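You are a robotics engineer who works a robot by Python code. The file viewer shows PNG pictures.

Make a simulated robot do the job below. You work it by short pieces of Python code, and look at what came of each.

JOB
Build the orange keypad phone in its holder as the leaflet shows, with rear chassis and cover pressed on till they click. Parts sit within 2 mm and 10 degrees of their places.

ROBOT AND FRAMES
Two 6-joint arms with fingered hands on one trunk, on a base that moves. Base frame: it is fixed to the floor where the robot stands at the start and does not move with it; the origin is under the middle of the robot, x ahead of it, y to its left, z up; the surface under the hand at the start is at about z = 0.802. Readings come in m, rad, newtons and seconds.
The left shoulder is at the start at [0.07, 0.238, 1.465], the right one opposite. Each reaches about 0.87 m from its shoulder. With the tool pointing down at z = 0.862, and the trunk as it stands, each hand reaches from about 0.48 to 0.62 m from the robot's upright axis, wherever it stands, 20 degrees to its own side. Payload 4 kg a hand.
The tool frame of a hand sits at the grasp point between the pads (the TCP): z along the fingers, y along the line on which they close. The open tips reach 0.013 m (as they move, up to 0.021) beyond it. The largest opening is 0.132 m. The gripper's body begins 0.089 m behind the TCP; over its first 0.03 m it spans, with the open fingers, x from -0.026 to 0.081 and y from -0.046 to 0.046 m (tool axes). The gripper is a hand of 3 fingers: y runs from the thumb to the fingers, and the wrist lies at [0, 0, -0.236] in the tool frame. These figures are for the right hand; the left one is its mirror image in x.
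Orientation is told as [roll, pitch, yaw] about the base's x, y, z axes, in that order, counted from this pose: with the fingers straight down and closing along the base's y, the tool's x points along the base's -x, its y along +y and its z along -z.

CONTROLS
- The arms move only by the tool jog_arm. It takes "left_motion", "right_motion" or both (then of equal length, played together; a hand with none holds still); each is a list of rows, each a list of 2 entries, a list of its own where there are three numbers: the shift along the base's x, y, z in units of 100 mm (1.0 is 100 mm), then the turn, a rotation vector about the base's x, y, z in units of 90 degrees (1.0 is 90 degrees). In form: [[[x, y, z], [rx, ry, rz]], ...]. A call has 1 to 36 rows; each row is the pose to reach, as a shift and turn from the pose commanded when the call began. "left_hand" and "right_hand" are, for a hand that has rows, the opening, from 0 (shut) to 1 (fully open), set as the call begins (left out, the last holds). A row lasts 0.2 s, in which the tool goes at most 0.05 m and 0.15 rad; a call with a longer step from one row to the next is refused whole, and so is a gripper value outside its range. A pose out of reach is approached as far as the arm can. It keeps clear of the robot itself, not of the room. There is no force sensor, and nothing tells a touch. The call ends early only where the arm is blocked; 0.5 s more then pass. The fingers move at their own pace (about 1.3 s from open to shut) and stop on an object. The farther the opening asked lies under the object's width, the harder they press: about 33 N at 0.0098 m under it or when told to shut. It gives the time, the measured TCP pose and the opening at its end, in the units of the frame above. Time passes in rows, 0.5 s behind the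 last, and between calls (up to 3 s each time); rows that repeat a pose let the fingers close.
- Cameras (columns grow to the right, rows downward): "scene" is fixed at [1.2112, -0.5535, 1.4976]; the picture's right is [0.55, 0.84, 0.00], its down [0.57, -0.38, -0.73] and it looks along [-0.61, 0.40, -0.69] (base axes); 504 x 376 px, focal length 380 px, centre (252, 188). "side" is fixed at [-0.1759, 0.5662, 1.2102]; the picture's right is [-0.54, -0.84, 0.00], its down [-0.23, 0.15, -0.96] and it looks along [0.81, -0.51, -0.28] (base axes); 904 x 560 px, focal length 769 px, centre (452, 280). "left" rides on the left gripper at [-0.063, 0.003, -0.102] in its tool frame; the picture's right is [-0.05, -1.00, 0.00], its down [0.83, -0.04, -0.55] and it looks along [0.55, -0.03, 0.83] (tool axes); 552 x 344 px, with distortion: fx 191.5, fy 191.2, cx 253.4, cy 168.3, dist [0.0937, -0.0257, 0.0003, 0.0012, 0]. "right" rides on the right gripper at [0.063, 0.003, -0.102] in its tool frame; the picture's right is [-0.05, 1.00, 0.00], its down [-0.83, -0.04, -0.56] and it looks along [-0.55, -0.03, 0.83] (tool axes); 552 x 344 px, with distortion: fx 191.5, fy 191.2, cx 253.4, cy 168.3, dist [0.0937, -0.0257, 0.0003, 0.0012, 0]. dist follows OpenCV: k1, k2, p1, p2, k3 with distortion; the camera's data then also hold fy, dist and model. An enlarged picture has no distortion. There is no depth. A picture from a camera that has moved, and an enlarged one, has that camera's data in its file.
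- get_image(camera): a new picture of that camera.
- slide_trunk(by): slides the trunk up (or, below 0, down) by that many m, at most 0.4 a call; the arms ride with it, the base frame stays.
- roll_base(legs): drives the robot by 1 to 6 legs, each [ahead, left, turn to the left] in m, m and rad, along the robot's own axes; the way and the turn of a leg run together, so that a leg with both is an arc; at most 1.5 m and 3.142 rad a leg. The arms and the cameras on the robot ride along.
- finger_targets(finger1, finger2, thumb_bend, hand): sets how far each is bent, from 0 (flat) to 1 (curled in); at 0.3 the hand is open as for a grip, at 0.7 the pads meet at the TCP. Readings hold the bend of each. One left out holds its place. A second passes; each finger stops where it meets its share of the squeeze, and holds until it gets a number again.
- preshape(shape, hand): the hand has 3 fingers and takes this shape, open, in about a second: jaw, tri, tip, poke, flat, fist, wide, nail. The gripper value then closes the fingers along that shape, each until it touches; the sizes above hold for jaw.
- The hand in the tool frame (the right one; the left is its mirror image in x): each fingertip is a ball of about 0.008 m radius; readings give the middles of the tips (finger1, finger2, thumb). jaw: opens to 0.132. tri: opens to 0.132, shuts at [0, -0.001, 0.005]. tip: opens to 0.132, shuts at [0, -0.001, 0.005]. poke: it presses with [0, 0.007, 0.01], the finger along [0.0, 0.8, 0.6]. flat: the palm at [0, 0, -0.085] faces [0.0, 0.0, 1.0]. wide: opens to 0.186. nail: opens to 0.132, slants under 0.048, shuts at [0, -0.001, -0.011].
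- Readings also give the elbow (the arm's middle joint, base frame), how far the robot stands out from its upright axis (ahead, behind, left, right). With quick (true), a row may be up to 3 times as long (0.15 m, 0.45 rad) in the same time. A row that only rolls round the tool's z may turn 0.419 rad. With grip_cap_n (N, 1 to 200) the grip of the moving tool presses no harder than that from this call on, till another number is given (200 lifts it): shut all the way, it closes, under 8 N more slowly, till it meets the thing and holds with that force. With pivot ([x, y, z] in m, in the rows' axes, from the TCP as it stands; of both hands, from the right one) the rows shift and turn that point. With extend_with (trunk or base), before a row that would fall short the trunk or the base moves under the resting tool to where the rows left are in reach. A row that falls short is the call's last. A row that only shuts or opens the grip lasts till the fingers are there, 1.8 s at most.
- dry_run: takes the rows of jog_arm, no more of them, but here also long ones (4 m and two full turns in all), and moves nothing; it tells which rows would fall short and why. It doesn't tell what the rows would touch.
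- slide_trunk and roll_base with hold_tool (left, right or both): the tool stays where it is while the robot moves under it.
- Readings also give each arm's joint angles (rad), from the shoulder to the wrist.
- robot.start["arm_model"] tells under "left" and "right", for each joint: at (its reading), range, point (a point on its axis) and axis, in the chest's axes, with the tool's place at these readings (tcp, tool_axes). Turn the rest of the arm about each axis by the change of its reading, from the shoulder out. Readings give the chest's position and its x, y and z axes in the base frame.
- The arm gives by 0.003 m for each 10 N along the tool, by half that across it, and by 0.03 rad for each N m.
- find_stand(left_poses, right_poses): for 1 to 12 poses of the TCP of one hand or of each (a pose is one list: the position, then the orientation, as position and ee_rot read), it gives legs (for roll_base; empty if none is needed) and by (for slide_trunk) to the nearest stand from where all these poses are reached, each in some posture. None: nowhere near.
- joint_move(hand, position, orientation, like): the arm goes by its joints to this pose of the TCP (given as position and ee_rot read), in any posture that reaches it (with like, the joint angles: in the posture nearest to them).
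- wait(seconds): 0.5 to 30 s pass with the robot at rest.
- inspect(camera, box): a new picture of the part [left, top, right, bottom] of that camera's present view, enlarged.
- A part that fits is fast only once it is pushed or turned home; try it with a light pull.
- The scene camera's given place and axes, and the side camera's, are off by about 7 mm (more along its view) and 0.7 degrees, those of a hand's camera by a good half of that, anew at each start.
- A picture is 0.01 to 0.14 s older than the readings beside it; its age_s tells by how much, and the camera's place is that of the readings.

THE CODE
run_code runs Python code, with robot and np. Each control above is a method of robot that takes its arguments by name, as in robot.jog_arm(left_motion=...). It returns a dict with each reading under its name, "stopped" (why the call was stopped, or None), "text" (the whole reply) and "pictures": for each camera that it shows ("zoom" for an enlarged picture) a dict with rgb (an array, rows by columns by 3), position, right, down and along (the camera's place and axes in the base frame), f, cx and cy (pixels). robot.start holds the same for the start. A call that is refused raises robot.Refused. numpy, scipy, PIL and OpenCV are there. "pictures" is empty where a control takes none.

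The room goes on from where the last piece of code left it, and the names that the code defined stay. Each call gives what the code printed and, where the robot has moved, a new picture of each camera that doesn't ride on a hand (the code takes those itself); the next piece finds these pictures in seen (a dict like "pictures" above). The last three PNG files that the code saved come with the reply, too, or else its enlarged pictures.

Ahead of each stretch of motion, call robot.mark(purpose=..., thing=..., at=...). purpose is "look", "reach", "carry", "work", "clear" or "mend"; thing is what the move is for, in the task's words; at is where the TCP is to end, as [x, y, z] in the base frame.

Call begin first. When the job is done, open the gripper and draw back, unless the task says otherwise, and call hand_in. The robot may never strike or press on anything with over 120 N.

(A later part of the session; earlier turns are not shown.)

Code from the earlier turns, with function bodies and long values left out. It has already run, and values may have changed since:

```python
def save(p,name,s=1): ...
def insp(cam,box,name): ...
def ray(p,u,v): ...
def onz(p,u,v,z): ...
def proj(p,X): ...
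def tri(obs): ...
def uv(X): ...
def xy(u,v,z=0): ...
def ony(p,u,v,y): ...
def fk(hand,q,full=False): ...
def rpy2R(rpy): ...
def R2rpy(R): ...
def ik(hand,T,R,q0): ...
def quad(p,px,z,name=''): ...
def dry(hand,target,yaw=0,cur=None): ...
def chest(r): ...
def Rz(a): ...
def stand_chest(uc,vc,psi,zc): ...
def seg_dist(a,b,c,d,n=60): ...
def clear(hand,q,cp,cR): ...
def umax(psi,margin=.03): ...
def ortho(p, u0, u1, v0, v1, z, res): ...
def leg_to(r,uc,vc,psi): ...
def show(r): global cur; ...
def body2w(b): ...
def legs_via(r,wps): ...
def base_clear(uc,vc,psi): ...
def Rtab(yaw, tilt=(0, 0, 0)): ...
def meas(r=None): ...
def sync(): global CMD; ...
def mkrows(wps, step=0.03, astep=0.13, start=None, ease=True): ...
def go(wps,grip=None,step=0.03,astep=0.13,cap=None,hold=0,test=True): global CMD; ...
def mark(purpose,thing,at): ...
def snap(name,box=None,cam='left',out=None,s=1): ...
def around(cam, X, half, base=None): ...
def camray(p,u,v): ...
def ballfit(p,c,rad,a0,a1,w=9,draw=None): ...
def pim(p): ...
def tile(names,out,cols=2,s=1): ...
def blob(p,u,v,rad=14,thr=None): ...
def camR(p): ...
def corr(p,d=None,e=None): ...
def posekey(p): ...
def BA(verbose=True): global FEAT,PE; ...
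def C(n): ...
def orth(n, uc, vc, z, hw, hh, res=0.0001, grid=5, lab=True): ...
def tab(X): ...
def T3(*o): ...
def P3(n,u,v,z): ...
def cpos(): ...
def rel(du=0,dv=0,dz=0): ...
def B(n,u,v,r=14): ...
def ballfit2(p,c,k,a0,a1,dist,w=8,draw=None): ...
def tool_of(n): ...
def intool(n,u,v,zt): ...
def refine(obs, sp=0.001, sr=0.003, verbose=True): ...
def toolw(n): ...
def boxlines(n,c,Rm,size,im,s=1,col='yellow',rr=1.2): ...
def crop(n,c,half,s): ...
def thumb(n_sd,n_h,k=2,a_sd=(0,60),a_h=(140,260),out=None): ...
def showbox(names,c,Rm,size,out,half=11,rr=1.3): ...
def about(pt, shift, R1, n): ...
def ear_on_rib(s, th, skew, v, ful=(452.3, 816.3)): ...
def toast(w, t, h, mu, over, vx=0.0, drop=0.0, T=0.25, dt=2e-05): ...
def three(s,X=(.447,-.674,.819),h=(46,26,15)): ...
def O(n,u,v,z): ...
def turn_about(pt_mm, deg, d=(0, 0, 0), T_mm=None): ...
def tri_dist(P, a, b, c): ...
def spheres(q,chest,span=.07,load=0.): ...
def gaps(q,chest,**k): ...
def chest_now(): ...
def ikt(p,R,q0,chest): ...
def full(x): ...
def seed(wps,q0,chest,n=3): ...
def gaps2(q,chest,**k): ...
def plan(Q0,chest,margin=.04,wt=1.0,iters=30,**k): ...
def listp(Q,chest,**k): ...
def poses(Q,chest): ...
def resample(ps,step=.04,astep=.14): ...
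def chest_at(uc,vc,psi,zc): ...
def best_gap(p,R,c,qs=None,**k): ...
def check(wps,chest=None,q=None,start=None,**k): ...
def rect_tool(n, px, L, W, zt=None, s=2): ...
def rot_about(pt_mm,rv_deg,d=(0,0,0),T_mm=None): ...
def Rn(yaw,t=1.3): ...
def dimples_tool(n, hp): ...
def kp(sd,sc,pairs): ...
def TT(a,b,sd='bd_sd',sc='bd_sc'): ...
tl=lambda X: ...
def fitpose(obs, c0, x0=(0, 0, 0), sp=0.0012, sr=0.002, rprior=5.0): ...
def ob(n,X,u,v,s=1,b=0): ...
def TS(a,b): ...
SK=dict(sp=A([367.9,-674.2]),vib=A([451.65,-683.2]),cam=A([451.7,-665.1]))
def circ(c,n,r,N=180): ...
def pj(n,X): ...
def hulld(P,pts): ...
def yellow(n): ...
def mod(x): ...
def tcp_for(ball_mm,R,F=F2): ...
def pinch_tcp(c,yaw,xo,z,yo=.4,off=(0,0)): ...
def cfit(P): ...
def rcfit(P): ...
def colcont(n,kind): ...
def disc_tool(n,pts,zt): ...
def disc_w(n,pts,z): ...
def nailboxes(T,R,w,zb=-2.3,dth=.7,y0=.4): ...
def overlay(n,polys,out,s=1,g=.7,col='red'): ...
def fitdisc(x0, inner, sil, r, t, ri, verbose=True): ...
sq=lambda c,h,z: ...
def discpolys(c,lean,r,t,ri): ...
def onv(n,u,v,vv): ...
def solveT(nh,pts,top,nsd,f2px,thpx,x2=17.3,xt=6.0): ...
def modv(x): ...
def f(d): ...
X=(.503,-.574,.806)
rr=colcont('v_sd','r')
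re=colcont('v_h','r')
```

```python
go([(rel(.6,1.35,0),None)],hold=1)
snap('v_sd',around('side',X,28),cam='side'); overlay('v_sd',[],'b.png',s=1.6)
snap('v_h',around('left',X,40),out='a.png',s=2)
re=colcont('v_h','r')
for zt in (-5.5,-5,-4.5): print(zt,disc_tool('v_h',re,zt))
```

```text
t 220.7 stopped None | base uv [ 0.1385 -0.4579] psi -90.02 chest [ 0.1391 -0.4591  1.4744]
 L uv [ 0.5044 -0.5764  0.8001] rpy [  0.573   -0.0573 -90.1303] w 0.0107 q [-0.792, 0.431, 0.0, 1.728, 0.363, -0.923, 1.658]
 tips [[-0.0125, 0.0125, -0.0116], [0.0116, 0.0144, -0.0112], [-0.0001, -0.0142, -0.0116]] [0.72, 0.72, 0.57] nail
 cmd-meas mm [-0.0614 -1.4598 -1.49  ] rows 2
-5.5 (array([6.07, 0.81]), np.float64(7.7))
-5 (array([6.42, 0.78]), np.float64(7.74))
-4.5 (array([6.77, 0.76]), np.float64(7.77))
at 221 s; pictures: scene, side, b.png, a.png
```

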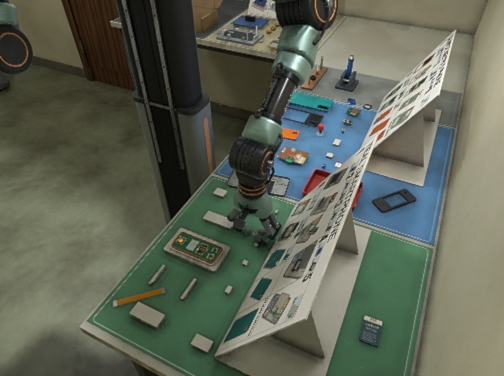

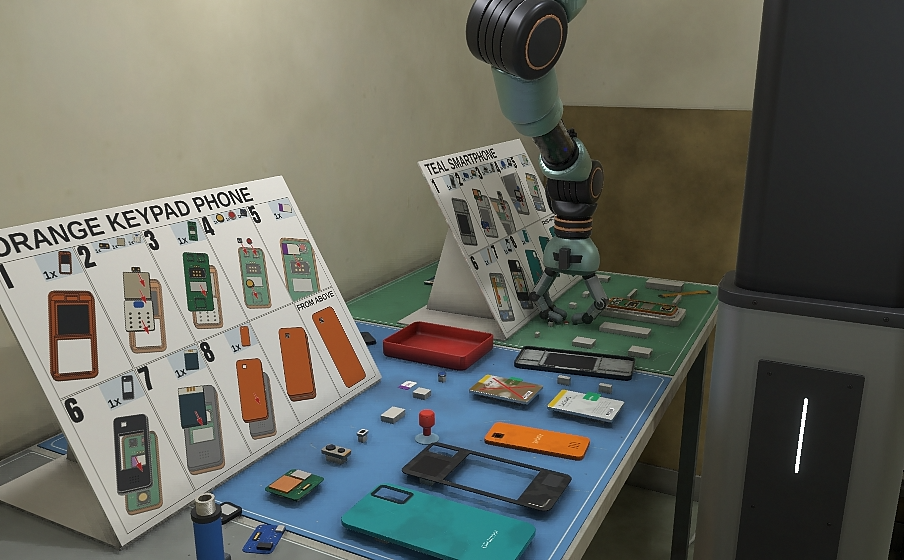

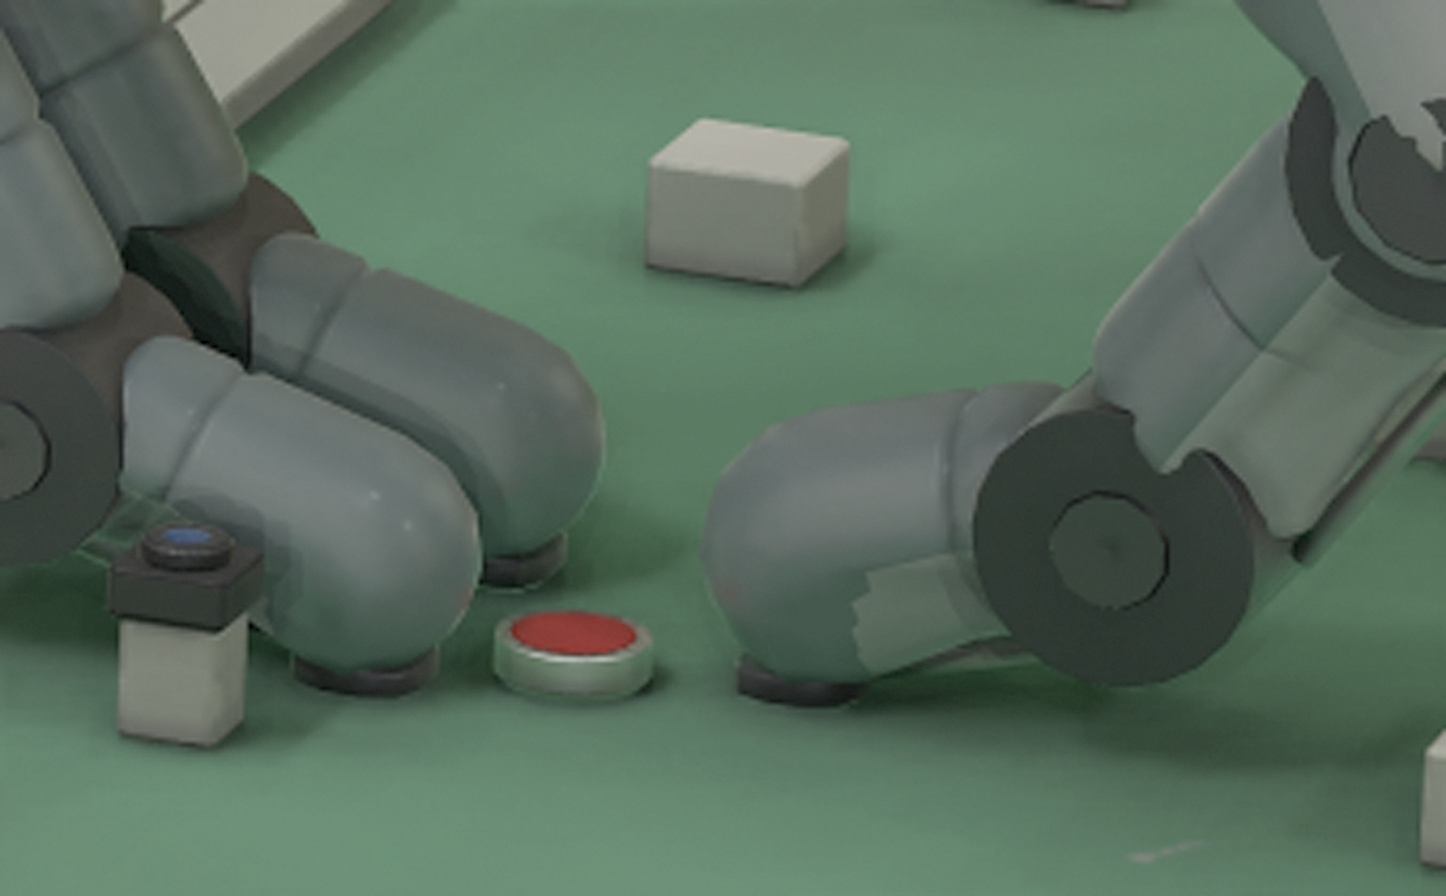

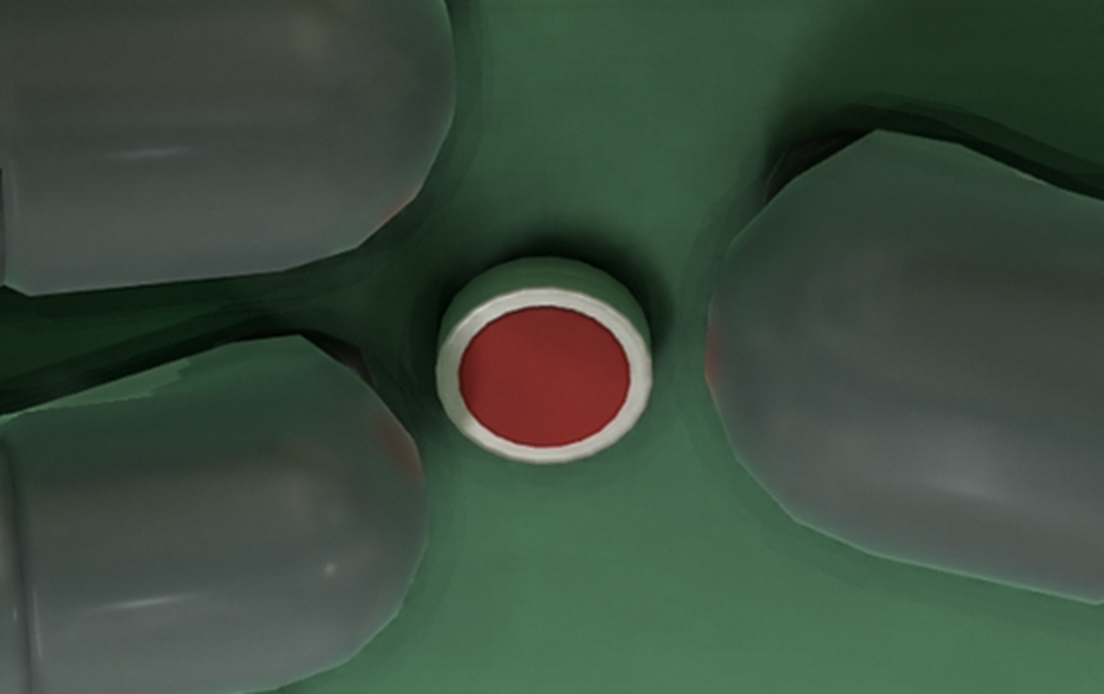

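```python
go([(rel(0,.55,0),None)],hold=0)
go([(rel(0,0,0.01),None)],grip=0,cap=3,hold=2)
snap('v_sd',around('side',X,28),cam='side'); overlay('v_sd',[],'b.png',s=1.6)
snap('v_h',around('left',X,40),out='a.png',s=2)
```

```text
t 221.1 stopped None | base uv [ 0.1385 -0.4579] psi -90.02 chest [ 0.1389 -0.459   1.4745]
 L uv [ 0.5043 -0.5764  0.7997] rpy [  0.4584  -0.0573 -90.1303] w 0.0119 q [-0.791, 0.431, 0.0, 1.726, 0.365, -0.92, 1.658]
 tips [[-0.0125, 0.0125, -0.0116], [0.0116, 0.0144, -0.0112], [-0.0001, -0.0142, -0.0116]] [0.72, 0.72, 0.57] nail
 cmd-meas mm [ 0.0247 -0.9607 -1.09  ] rows 1
t 222.2 stopped None | base uv [ 0.1385 -0.4579] psi -90.02 chest [ 0.1393 -0.4591  1.4744]
 L uv [ 0.5048 -0.5761  0.7997] rpy [  0.573   -0.0573 -90.1303] w 0.0006 q [-0.792, 0.431, 0.0, 1.728, 0.365, -0.92, 1.658]
 tips [[-0.012, 0.0061, -0.0121], [0.0128, 0.0069, -0.0126], [0.0004, -0.0097, -0.0125]] [0.76, 0.75, 0.89] nail
 cmd-meas mm [-0.4881 -1.2384 -1.08  ] rows 3
at 222 s; pictures: scene, side, b.png, a.png
```

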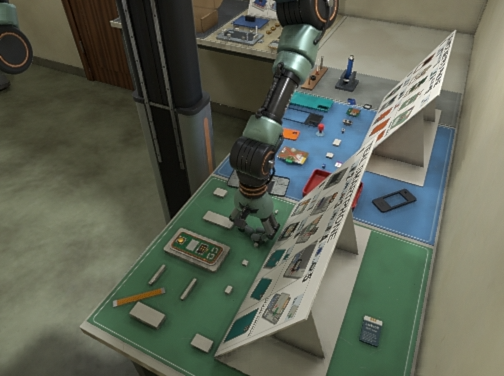

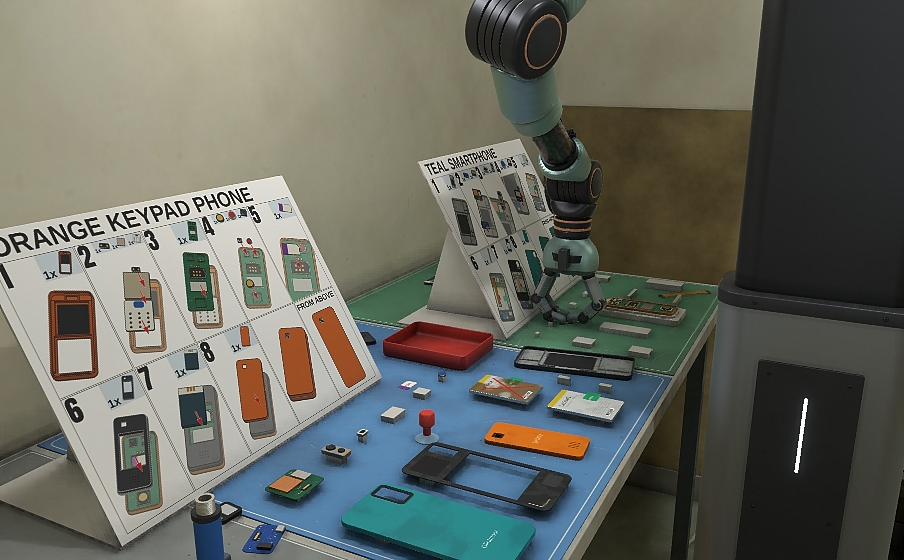

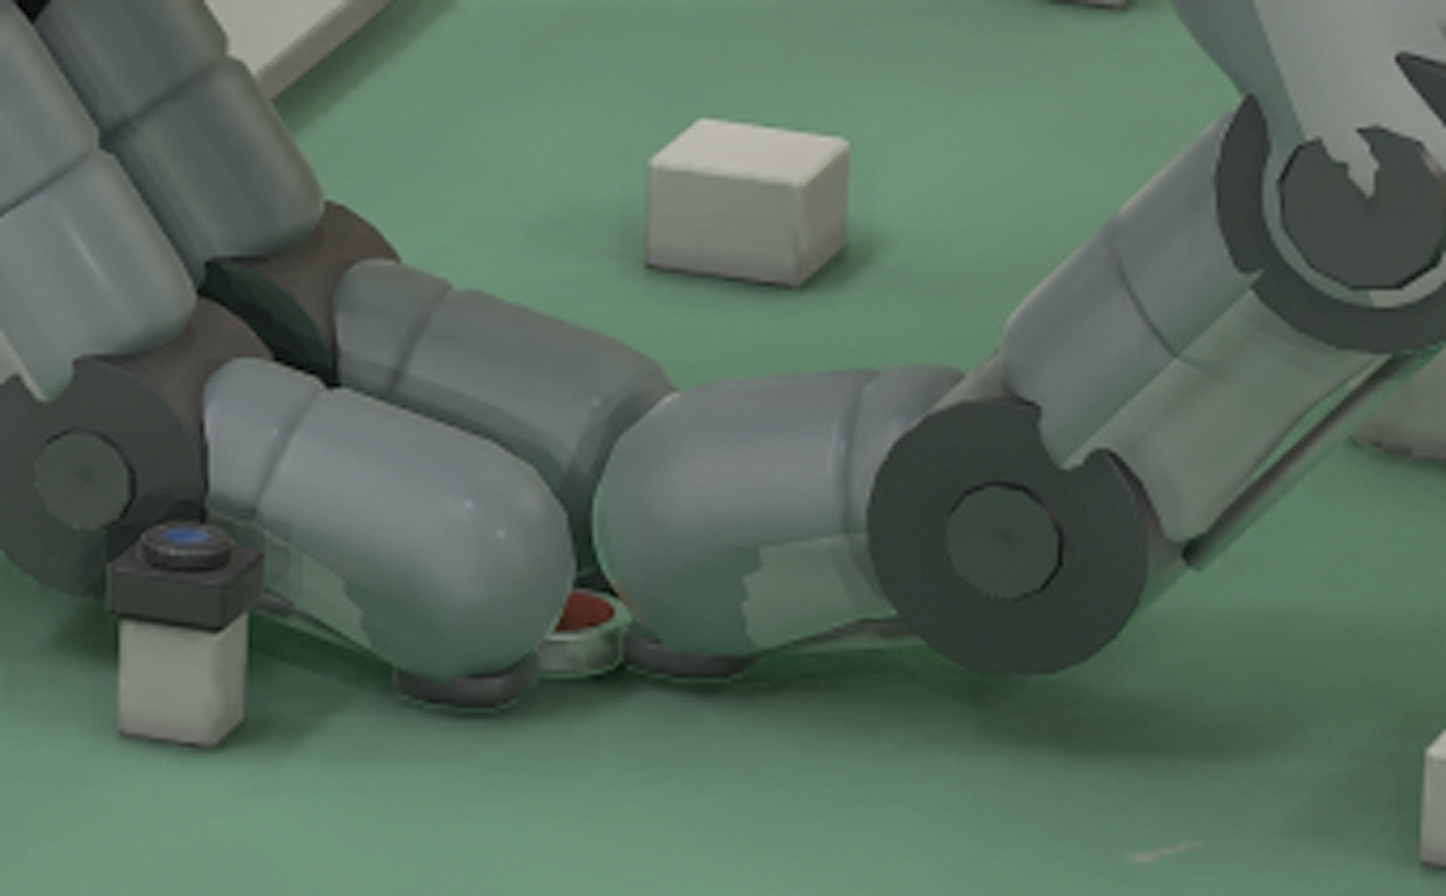

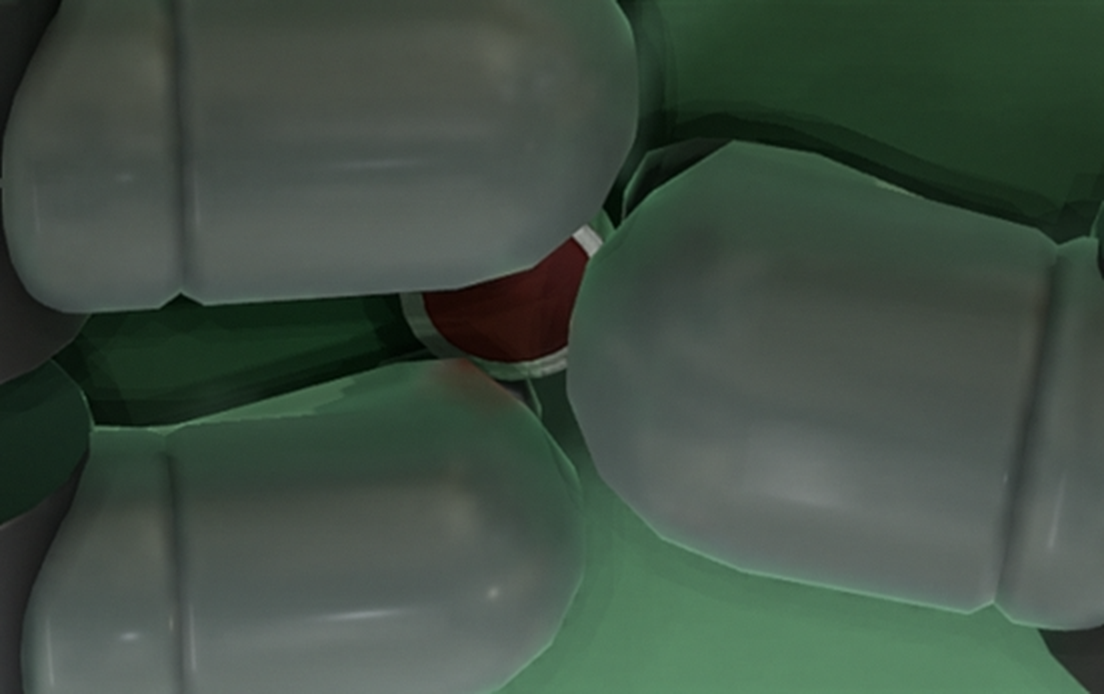

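```python
mark('mend','red vibrator',rel(1,-5.4,0))
go([(rel(0,0,0.01),None)],grip=.07,hold=1)
snap('v_h',around('left',X,40),out='a.png',s=2)
re=colcont('v_h','r')
for zt in (-5.5,-5,-4.5): print(zt,disc_tool('v_h',re,zt))
snap('v_sd',around('side',X,28),cam='side'); overlay('v_sd',[],'b.png',s=1.6)
print(disc_w('v_sd',colcont('v_sd','r'),805.1))
```

```text
t 223.5 stopped None | base uv [ 0.1385 -0.4579] psi -90.02 chest [ 0.1391 -0.459   1.4745]
 L uv [ 0.5047 -0.5761  0.7999] rpy [  0.573   -0.0573 -90.1303] w 0.0087 q [-0.792, 0.431, 0.0, 1.728, 0.365, -0.92, 1.658]
 tips [[-0.0116, 0.0131, -0.0112], [0.012, 0.0127, -0.0111], [-0.0004, -0.0134, -0.0119]] [0.72, 0.73, 0.57] nail
 cmd-meas mm [-0.3511 -1.2032 -1.27  ] rows 2
-5.5 (array([0.95, 3.53]), np.float64(7.7))
-5 (array([1.28, 3.52]), np.float64(7.74))
-4.5 (array([1.6 , 3.51]), np.float64(7.77))
(array([ 508.66, -574.32]), np.float64(7.75))
at 224 s; pictures: scene, side, a.png, b.png
```

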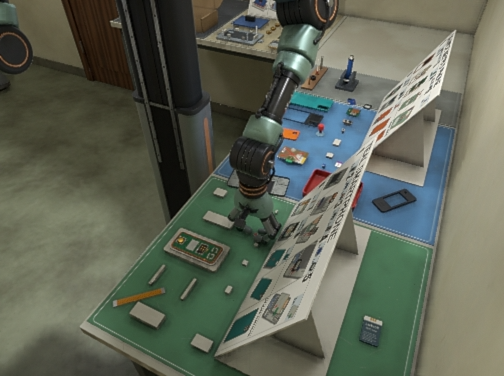

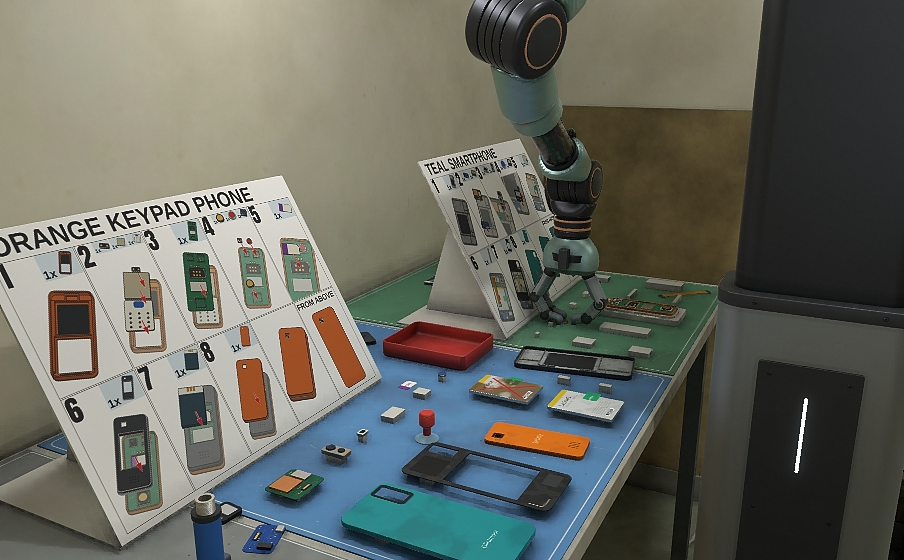

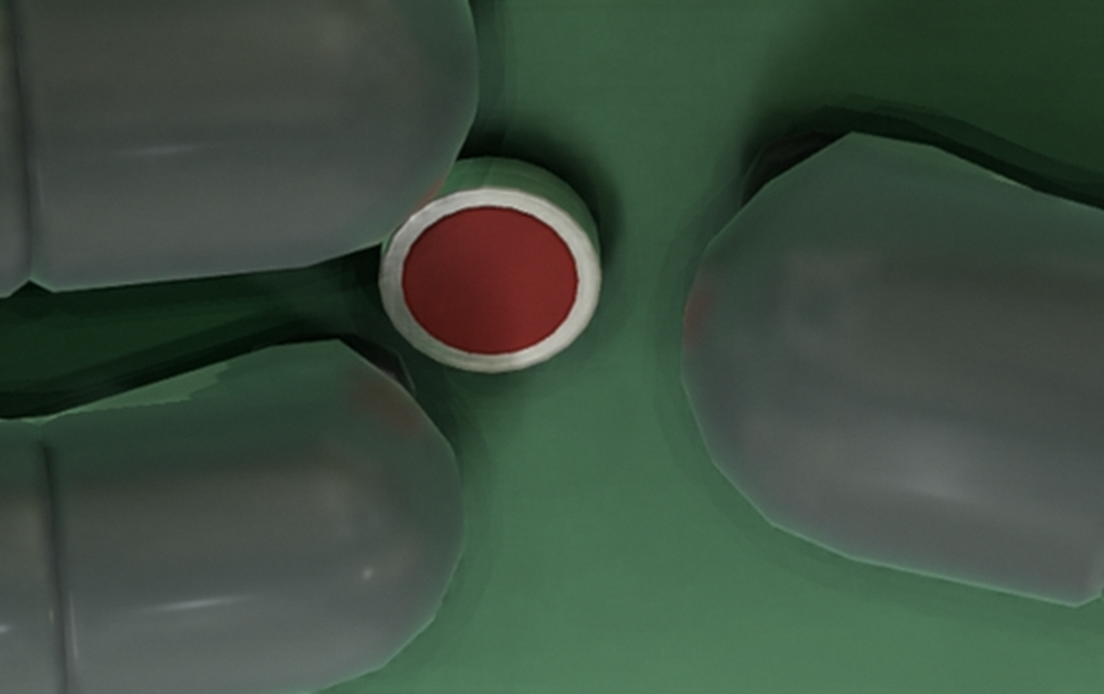

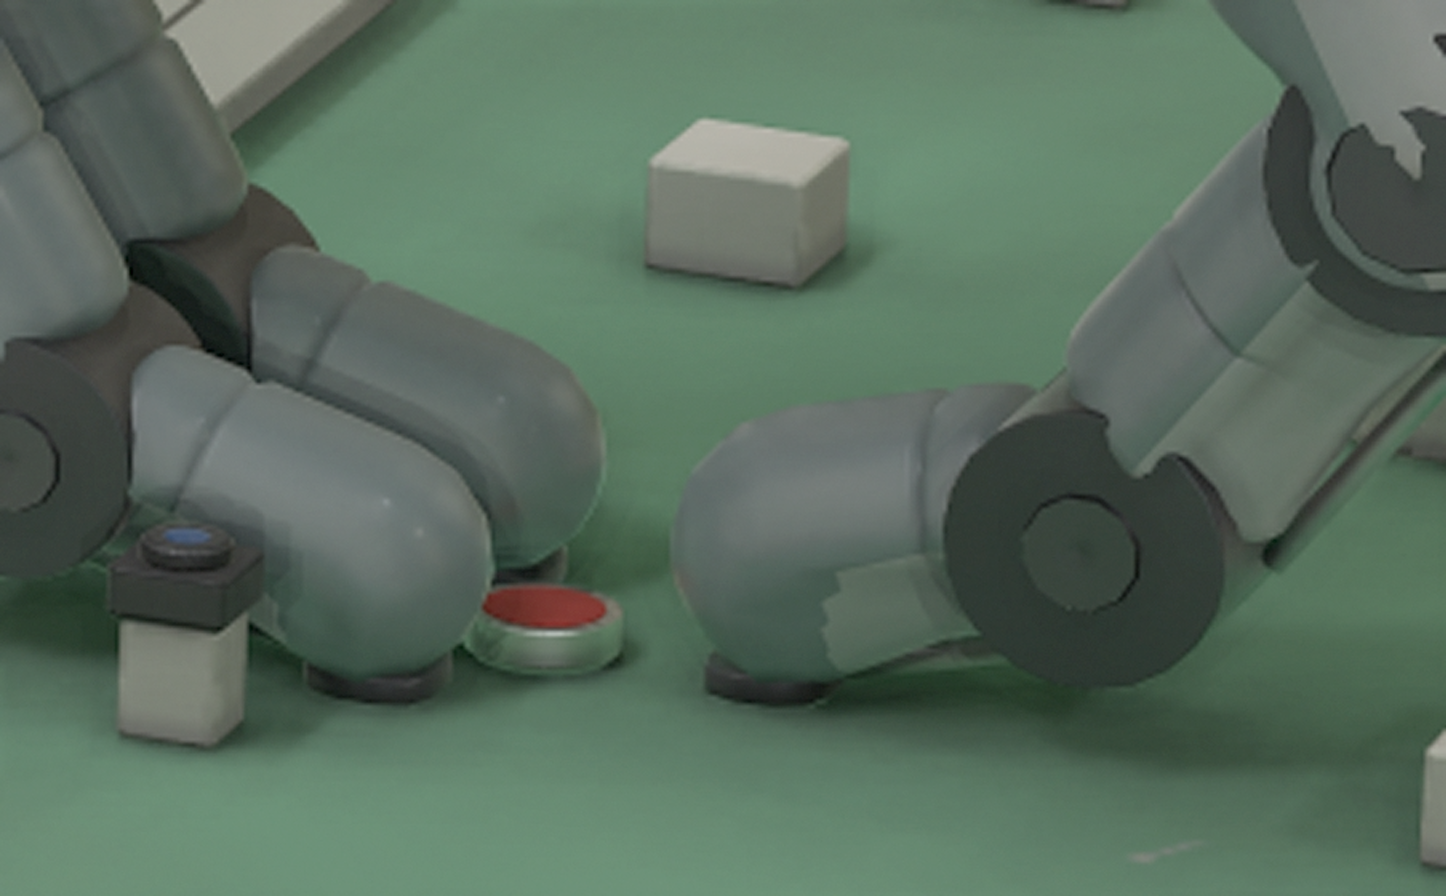

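```python
go([(rel(3.5,-5.3,-.1),None,.004)],hold=1)
snap('v_h',around('left',X,40),out='a.png',s=2)
re=colcont('v_h','r')
for zt in (-5.5,-5,-4.5): print(zt,disc_tool('v_h',re,zt))
snap('v_sd',around('side',X,28),cam='side'); overlay('v_sd',[],'b.png',s=1.6)
print(disc_w('v_sd',colcont('v_sd','r'),805.1))
```

```text
t 224.3 stopped None | base uv [ 0.1385 -0.4579] psi -90.02 chest [ 0.1391 -0.459   1.4745]
 L uv [ 0.509  -0.5825  0.7987] rpy [  0.573   -0.0573 -90.1303] w 0.0091 q [-0.778, 0.443, 0.0, 1.719, 0.377, -0.925, 1.655]
 tips [[-0.0116, 0.0131, -0.0112], [0.012, 0.0127, -0.0111], [-0.0004, -0.0134, -0.0119]] [0.72, 0.73, 0.57] nail
 cmd-meas mm [-1.1104 -0.1504 -0.17  ] rows 3
-5.5 (array([ 5.89, -0.36]), np.float64(7.72))
-5 (array([ 6.24, -0.39]), np.float64(7.76))
-4.5 (array([ 6.59, -0.42]), np.float64(7.8))
(array([ 508.73, -574.31]), np.float64(7.97))
at 224 s; pictures: scene, side, a.png, b.png
```

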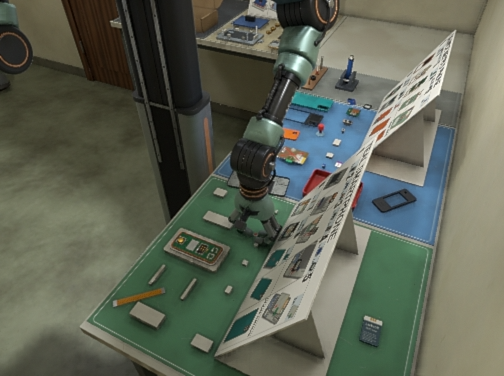

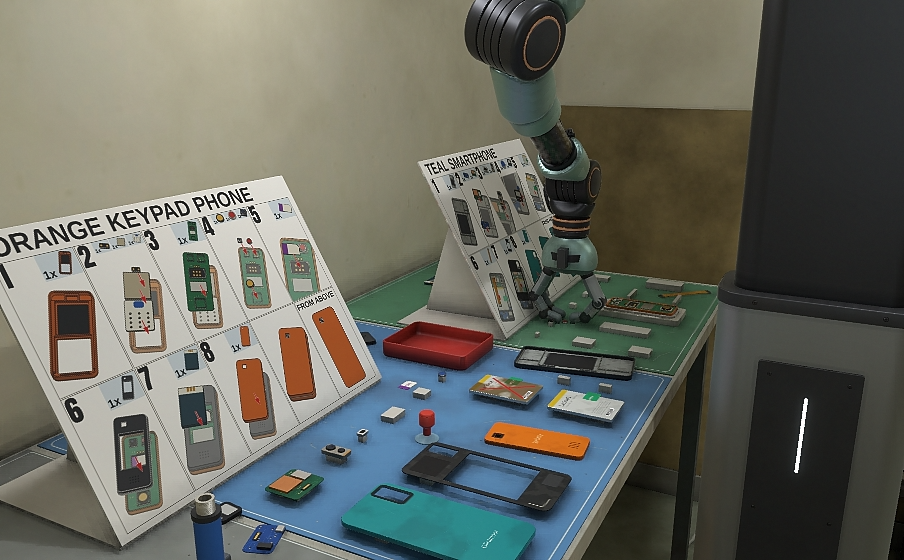

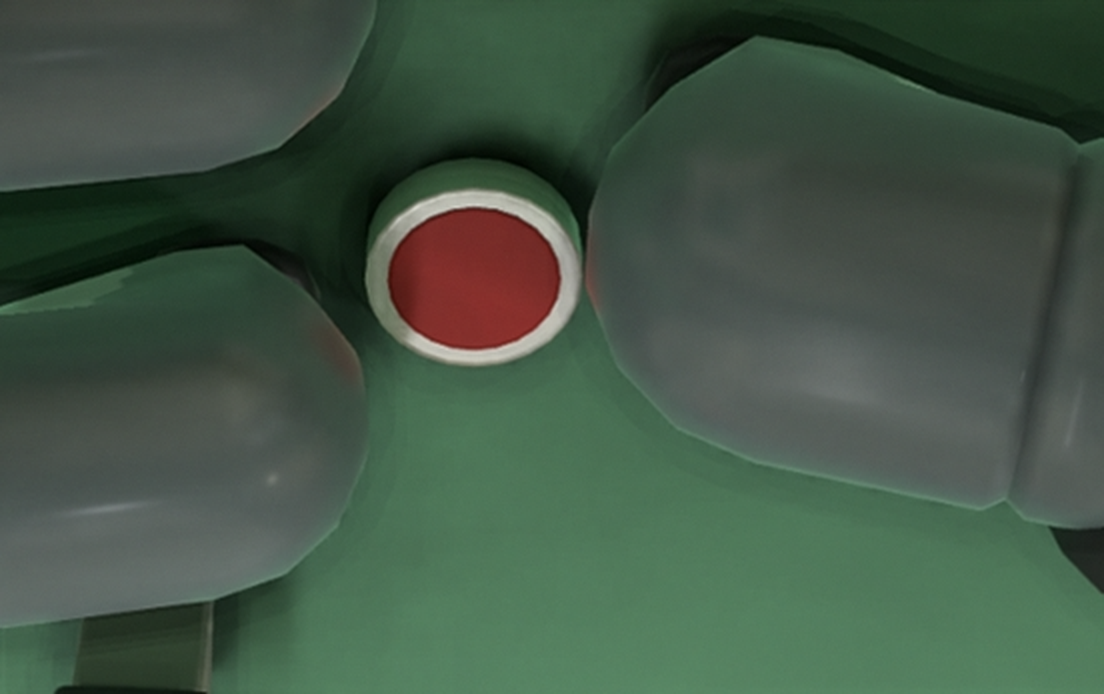

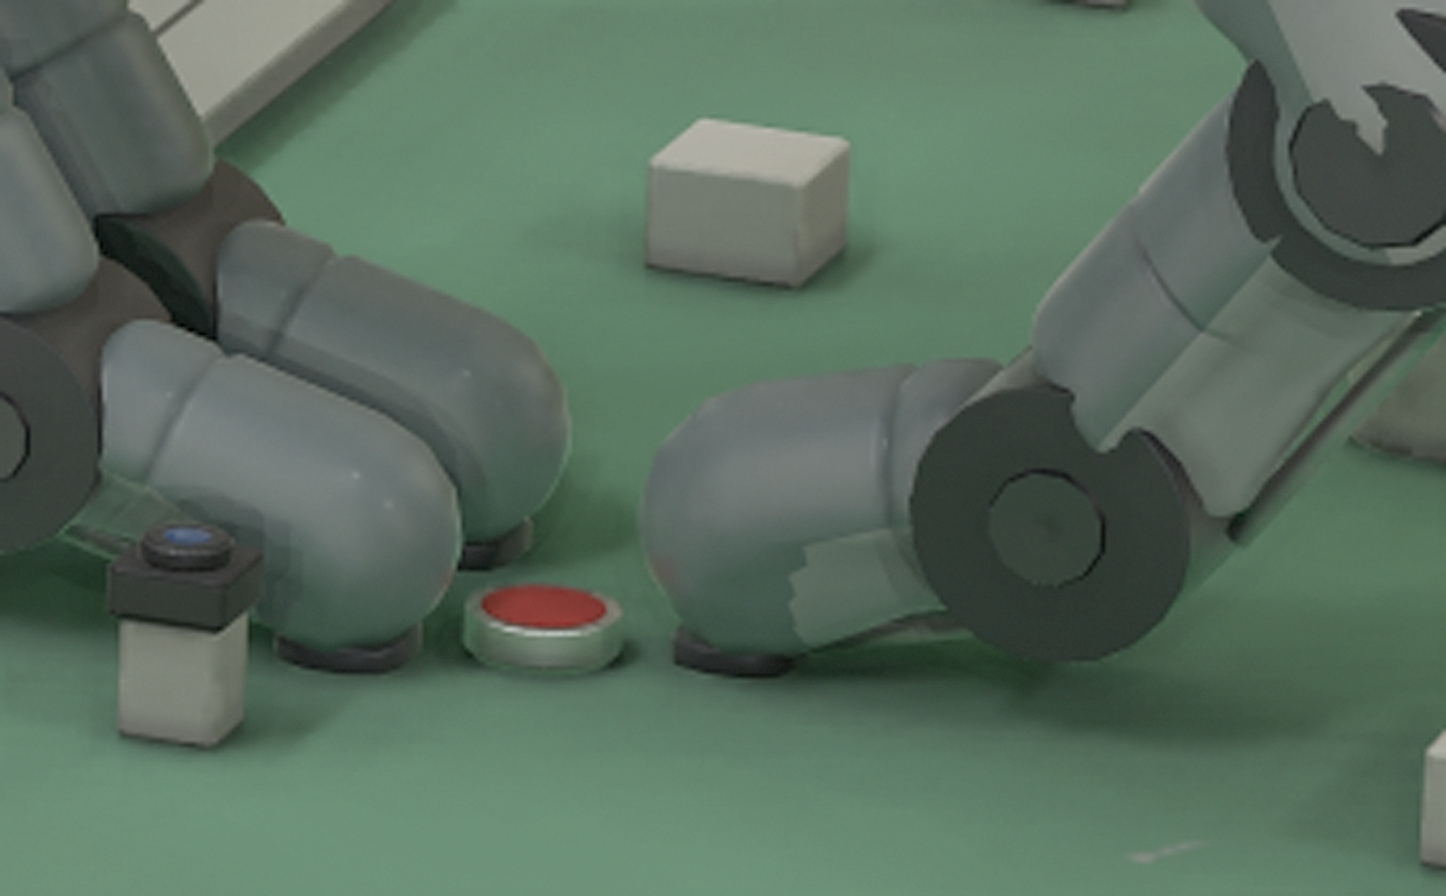

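```python
mark('reach','red vibrator',cpos())
go([(rel(0,0,0.01),None)],grip=.0235,cap=3,hold=2)
snap('v_h',around('left',X,40),out='a.png',s=2)
re=colcont('v_h','r')
for zt in (-5.5,-5,-4.5): print(zt,disc_tool('v_h',re,zt))
snap('v_sd',around('side',X,28),cam='side'); overlay('v_sd',[],'b.png',s=1.6)
```

```text
t 225.2 stopped None | base uv [ 0.1385 -0.4579] psi -90.02 chest [ 0.1391 -0.459   1.4745]
 L uv [ 0.5088 -0.5823  0.7985] rpy [  0.573   -0.0573 -90.1303] w 0.0066 q [-0.778, 0.442, 0.0, 1.717, 0.377, -0.925, 1.655]
 tips [[-0.0116, 0.0113, -0.0106], [0.0122, 0.0104, -0.0116], [-0.0005, -0.0124, -0.0115]] [0.73, 0.73, 0.89] nail
 cmd-meas mm [-0.903  -0.3892  0.04  ] rows 3
-5.5 (array([ 6.27, -0.49]), np.float64(7.71))
-5 (array([ 6.63, -0.52]), np.float64(7.75))
-4.5 (array([ 6.98, -0.55]), np.float64(7.79))
at 225 s; pictures: scene, side, a.png, b.png
```

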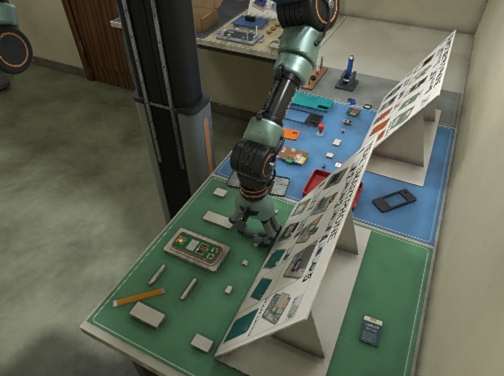

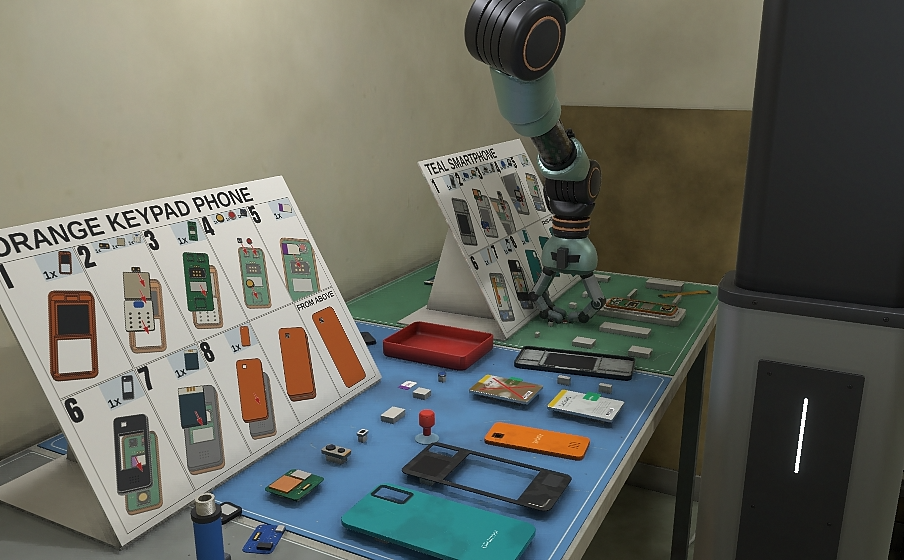

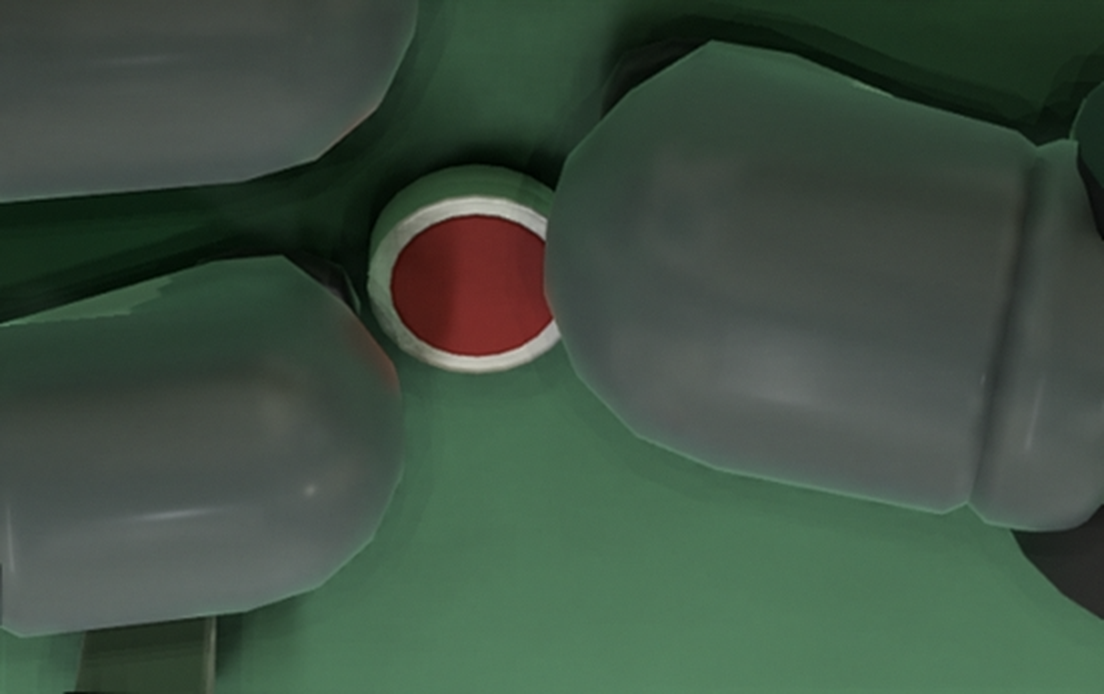

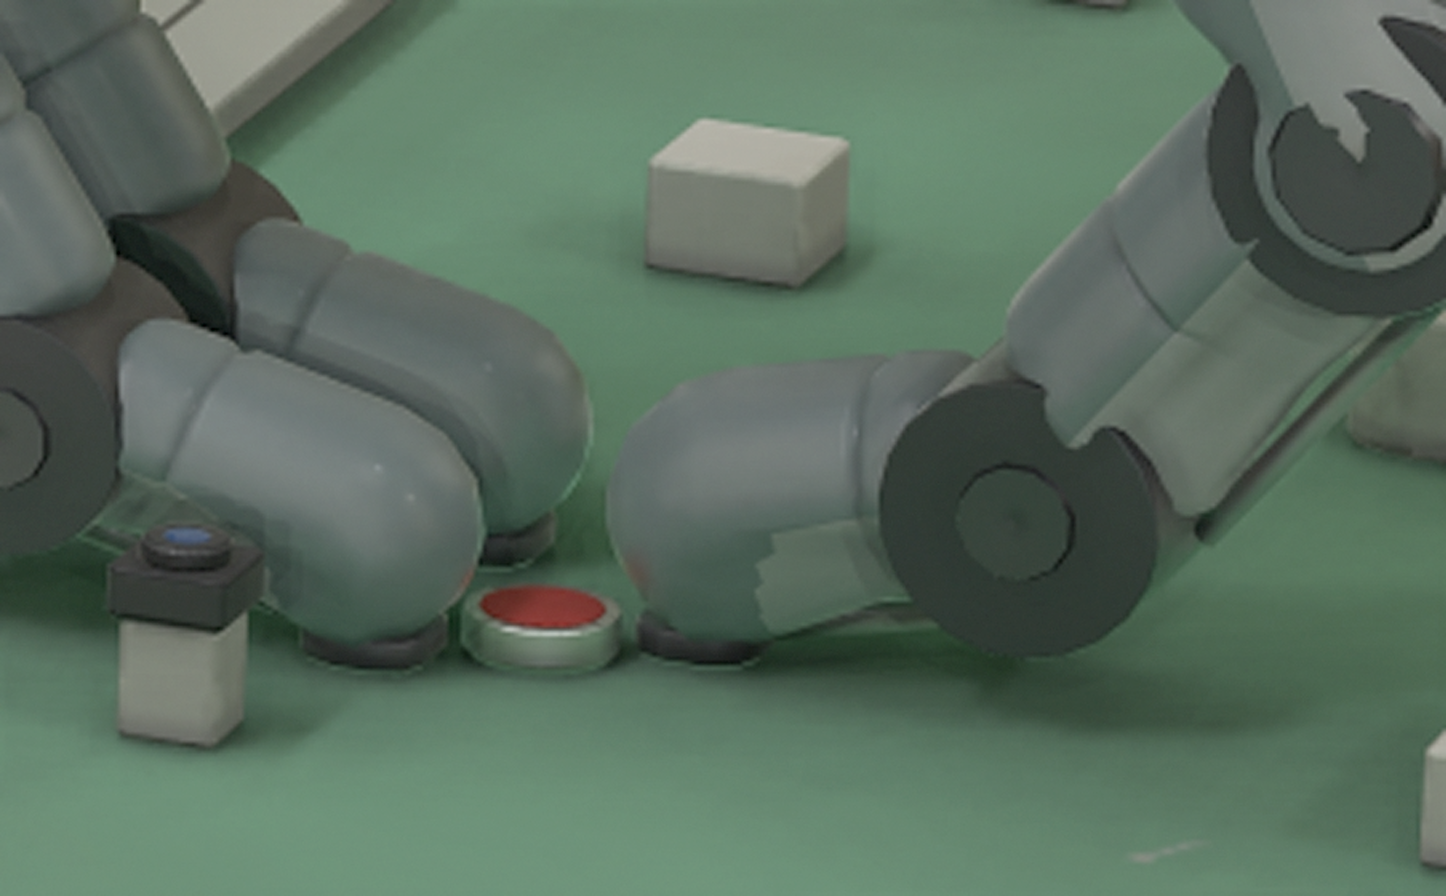

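```python
pv=pinch_tcp(SK['vib'],-90,6.5,820.5,yo=-.4,off=(.9,1.3))
mark('carry','red vibrator',pv-[0,0,.005])
go([(rel(0,0,6),None,.003)],hold=2)
snap('v_h',around('left',X,40),out='a.png',s=2)
re=colcont('v_h','r')
for zt in (-5.5,-5,-4.5): print(zt,disc_tool('v_h',re,zt))
snap('v_sd',around('side',X,28),cam='side'); overlay('v_sd',[],'b.png',s=1.6)
```

```text
t 226.1 stopped None | base uv [ 0.1385 -0.4579] psi -90.02 chest [ 0.1392 -0.459   1.4745]
 L uv [ 0.509  -0.5814  0.8059] rpy [  0.4584  -0.1719 -90.0157] w 0.0049 q [-0.794, 0.454, 0.0, 1.747, 0.379, -0.935, 1.672]
 tips [[-0.0118, 0.0091, -0.0112], [0.0122, 0.0104, -0.0116], [0.0, -0.0104, -0.0128]] [0.74, 0.74, 0.89] nail
 cmd-meas mm [-1.189  -1.2656 -1.36  ] rows 4
-5.5 (array([ 6.12, -0.21]), np.float64(7.7))
-5 (array([ 6.47, -0.24]), np.float64(7.74))
-4.5 (array([ 6.83, -0.27]), np.float64(7.78))
at 226 s; pictures: scene, side, a.png, b.png
```

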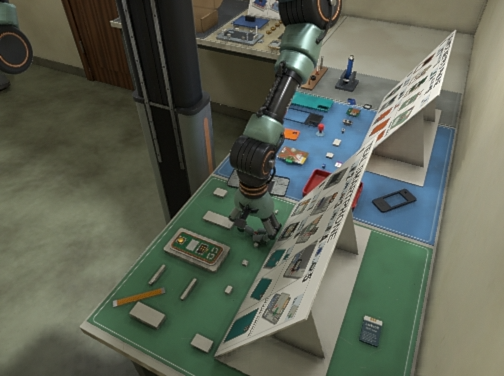

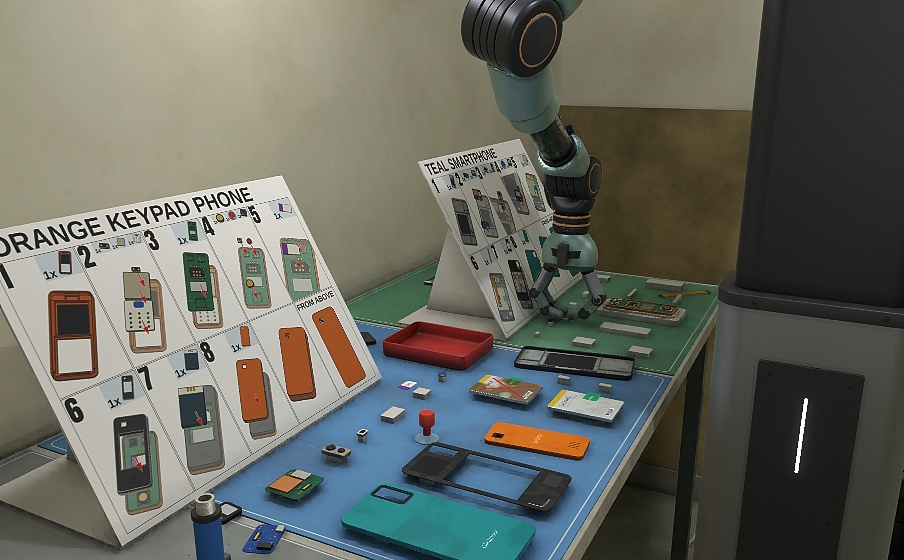

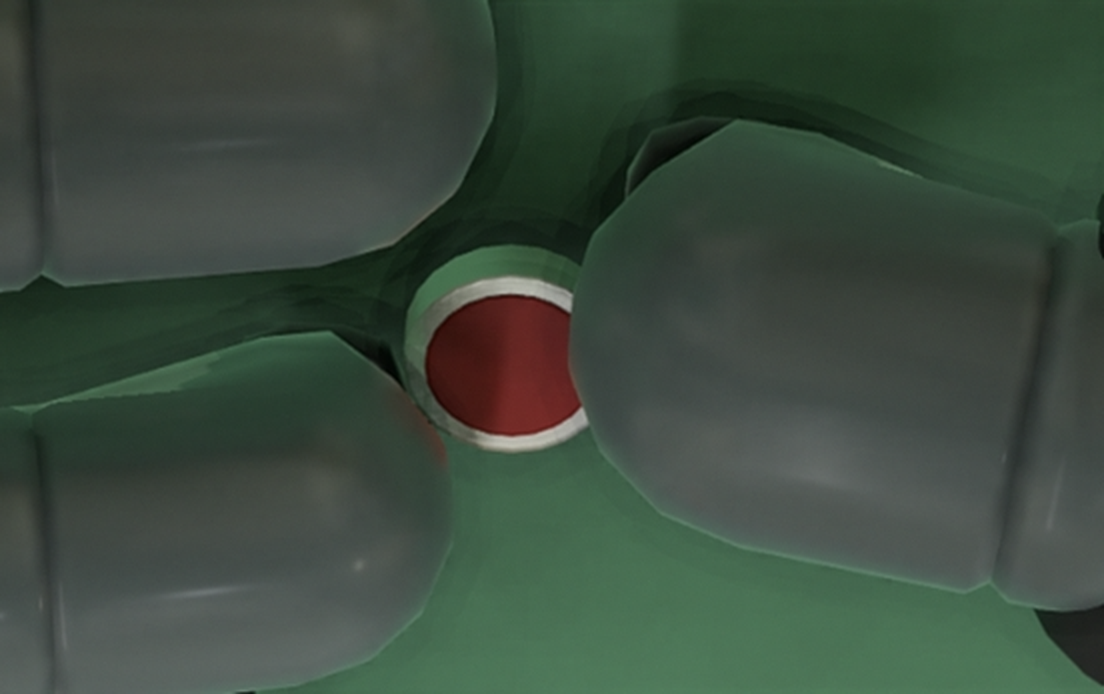

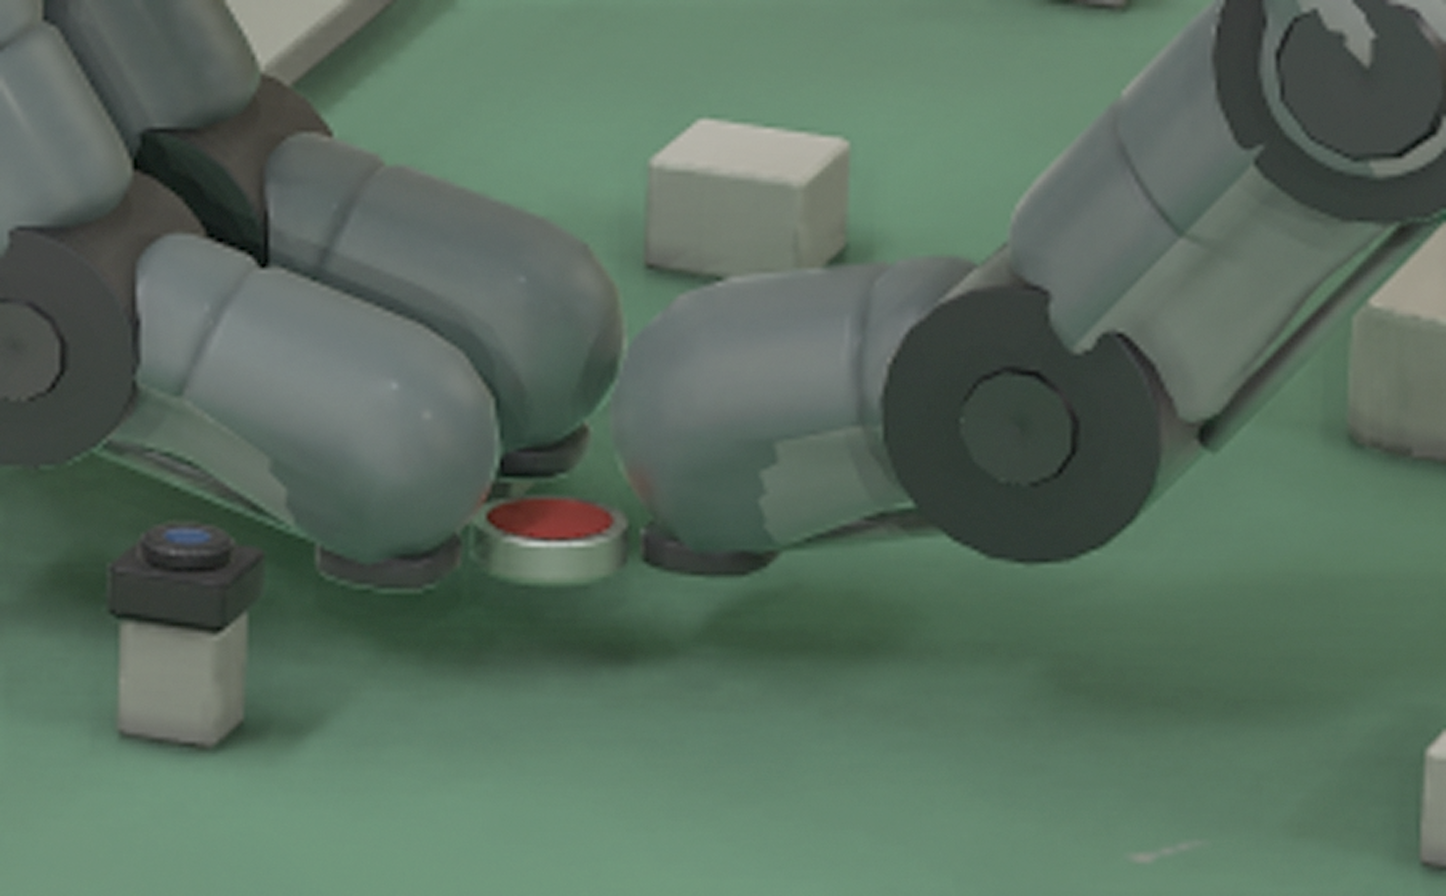

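```python
pv=pinch_tcp(SK['vib'],-90,6.5,819.5,yo=-.25,off=(1.3,1.0))
go([(rel(-6,-10,18),None,.012),(pv+[.003,.008,.007],None,.022),(pv+[0,0,.003],None,.01),(pv,None,.004)],hold=1)
X=(.4517,-.683,.821)
snap('v_h',around('left',X,44),out='a.png',s=2)
snap('v_sd',around('side',X,28),cam='side')
snap('v_sc',around('scene',X,16),cam='scene')
pl=[sq(SK['vib'],6.65,819.2),sq(SK['vib'],5.45,819.2),sq(SK['cam'],5.6,819.2)]
overlay('v_sd',pl,'b.png',s=1.6); overlay('v_sc',pl,'c.png',s=2)
re=colcont('v_h','r'); print(disc_tool('v_h',re,-5))
```

```text
t 228.3 stopped None | base uv [ 0.1385 -0.4579] psi -90.02 chest [ 0.139  -0.4594  1.4745]
 L uv [ 0.4519 -0.6908  0.8215] rpy [  0.6303  -0.0573 -90.1303] w 0.0043 q [-0.513, 0.248, 0.0, 1.751, 0.218, -1.23, 1.618]
 tips [[-0.0118, 0.0091, -0.0112], [0.0122, 0.0104, -0.0116], [-0.0004, -0.0111, -0.0122]] [0.74, 0.74, 0.88] nail
 cmd-meas mm [-1.269   0.1226 -2.    ] rows 10
(array([ 6.73, -0.2 ]), np.float64(7.76))
at 228 s; pictures: scene, side, a.png, b.png, c.png
```

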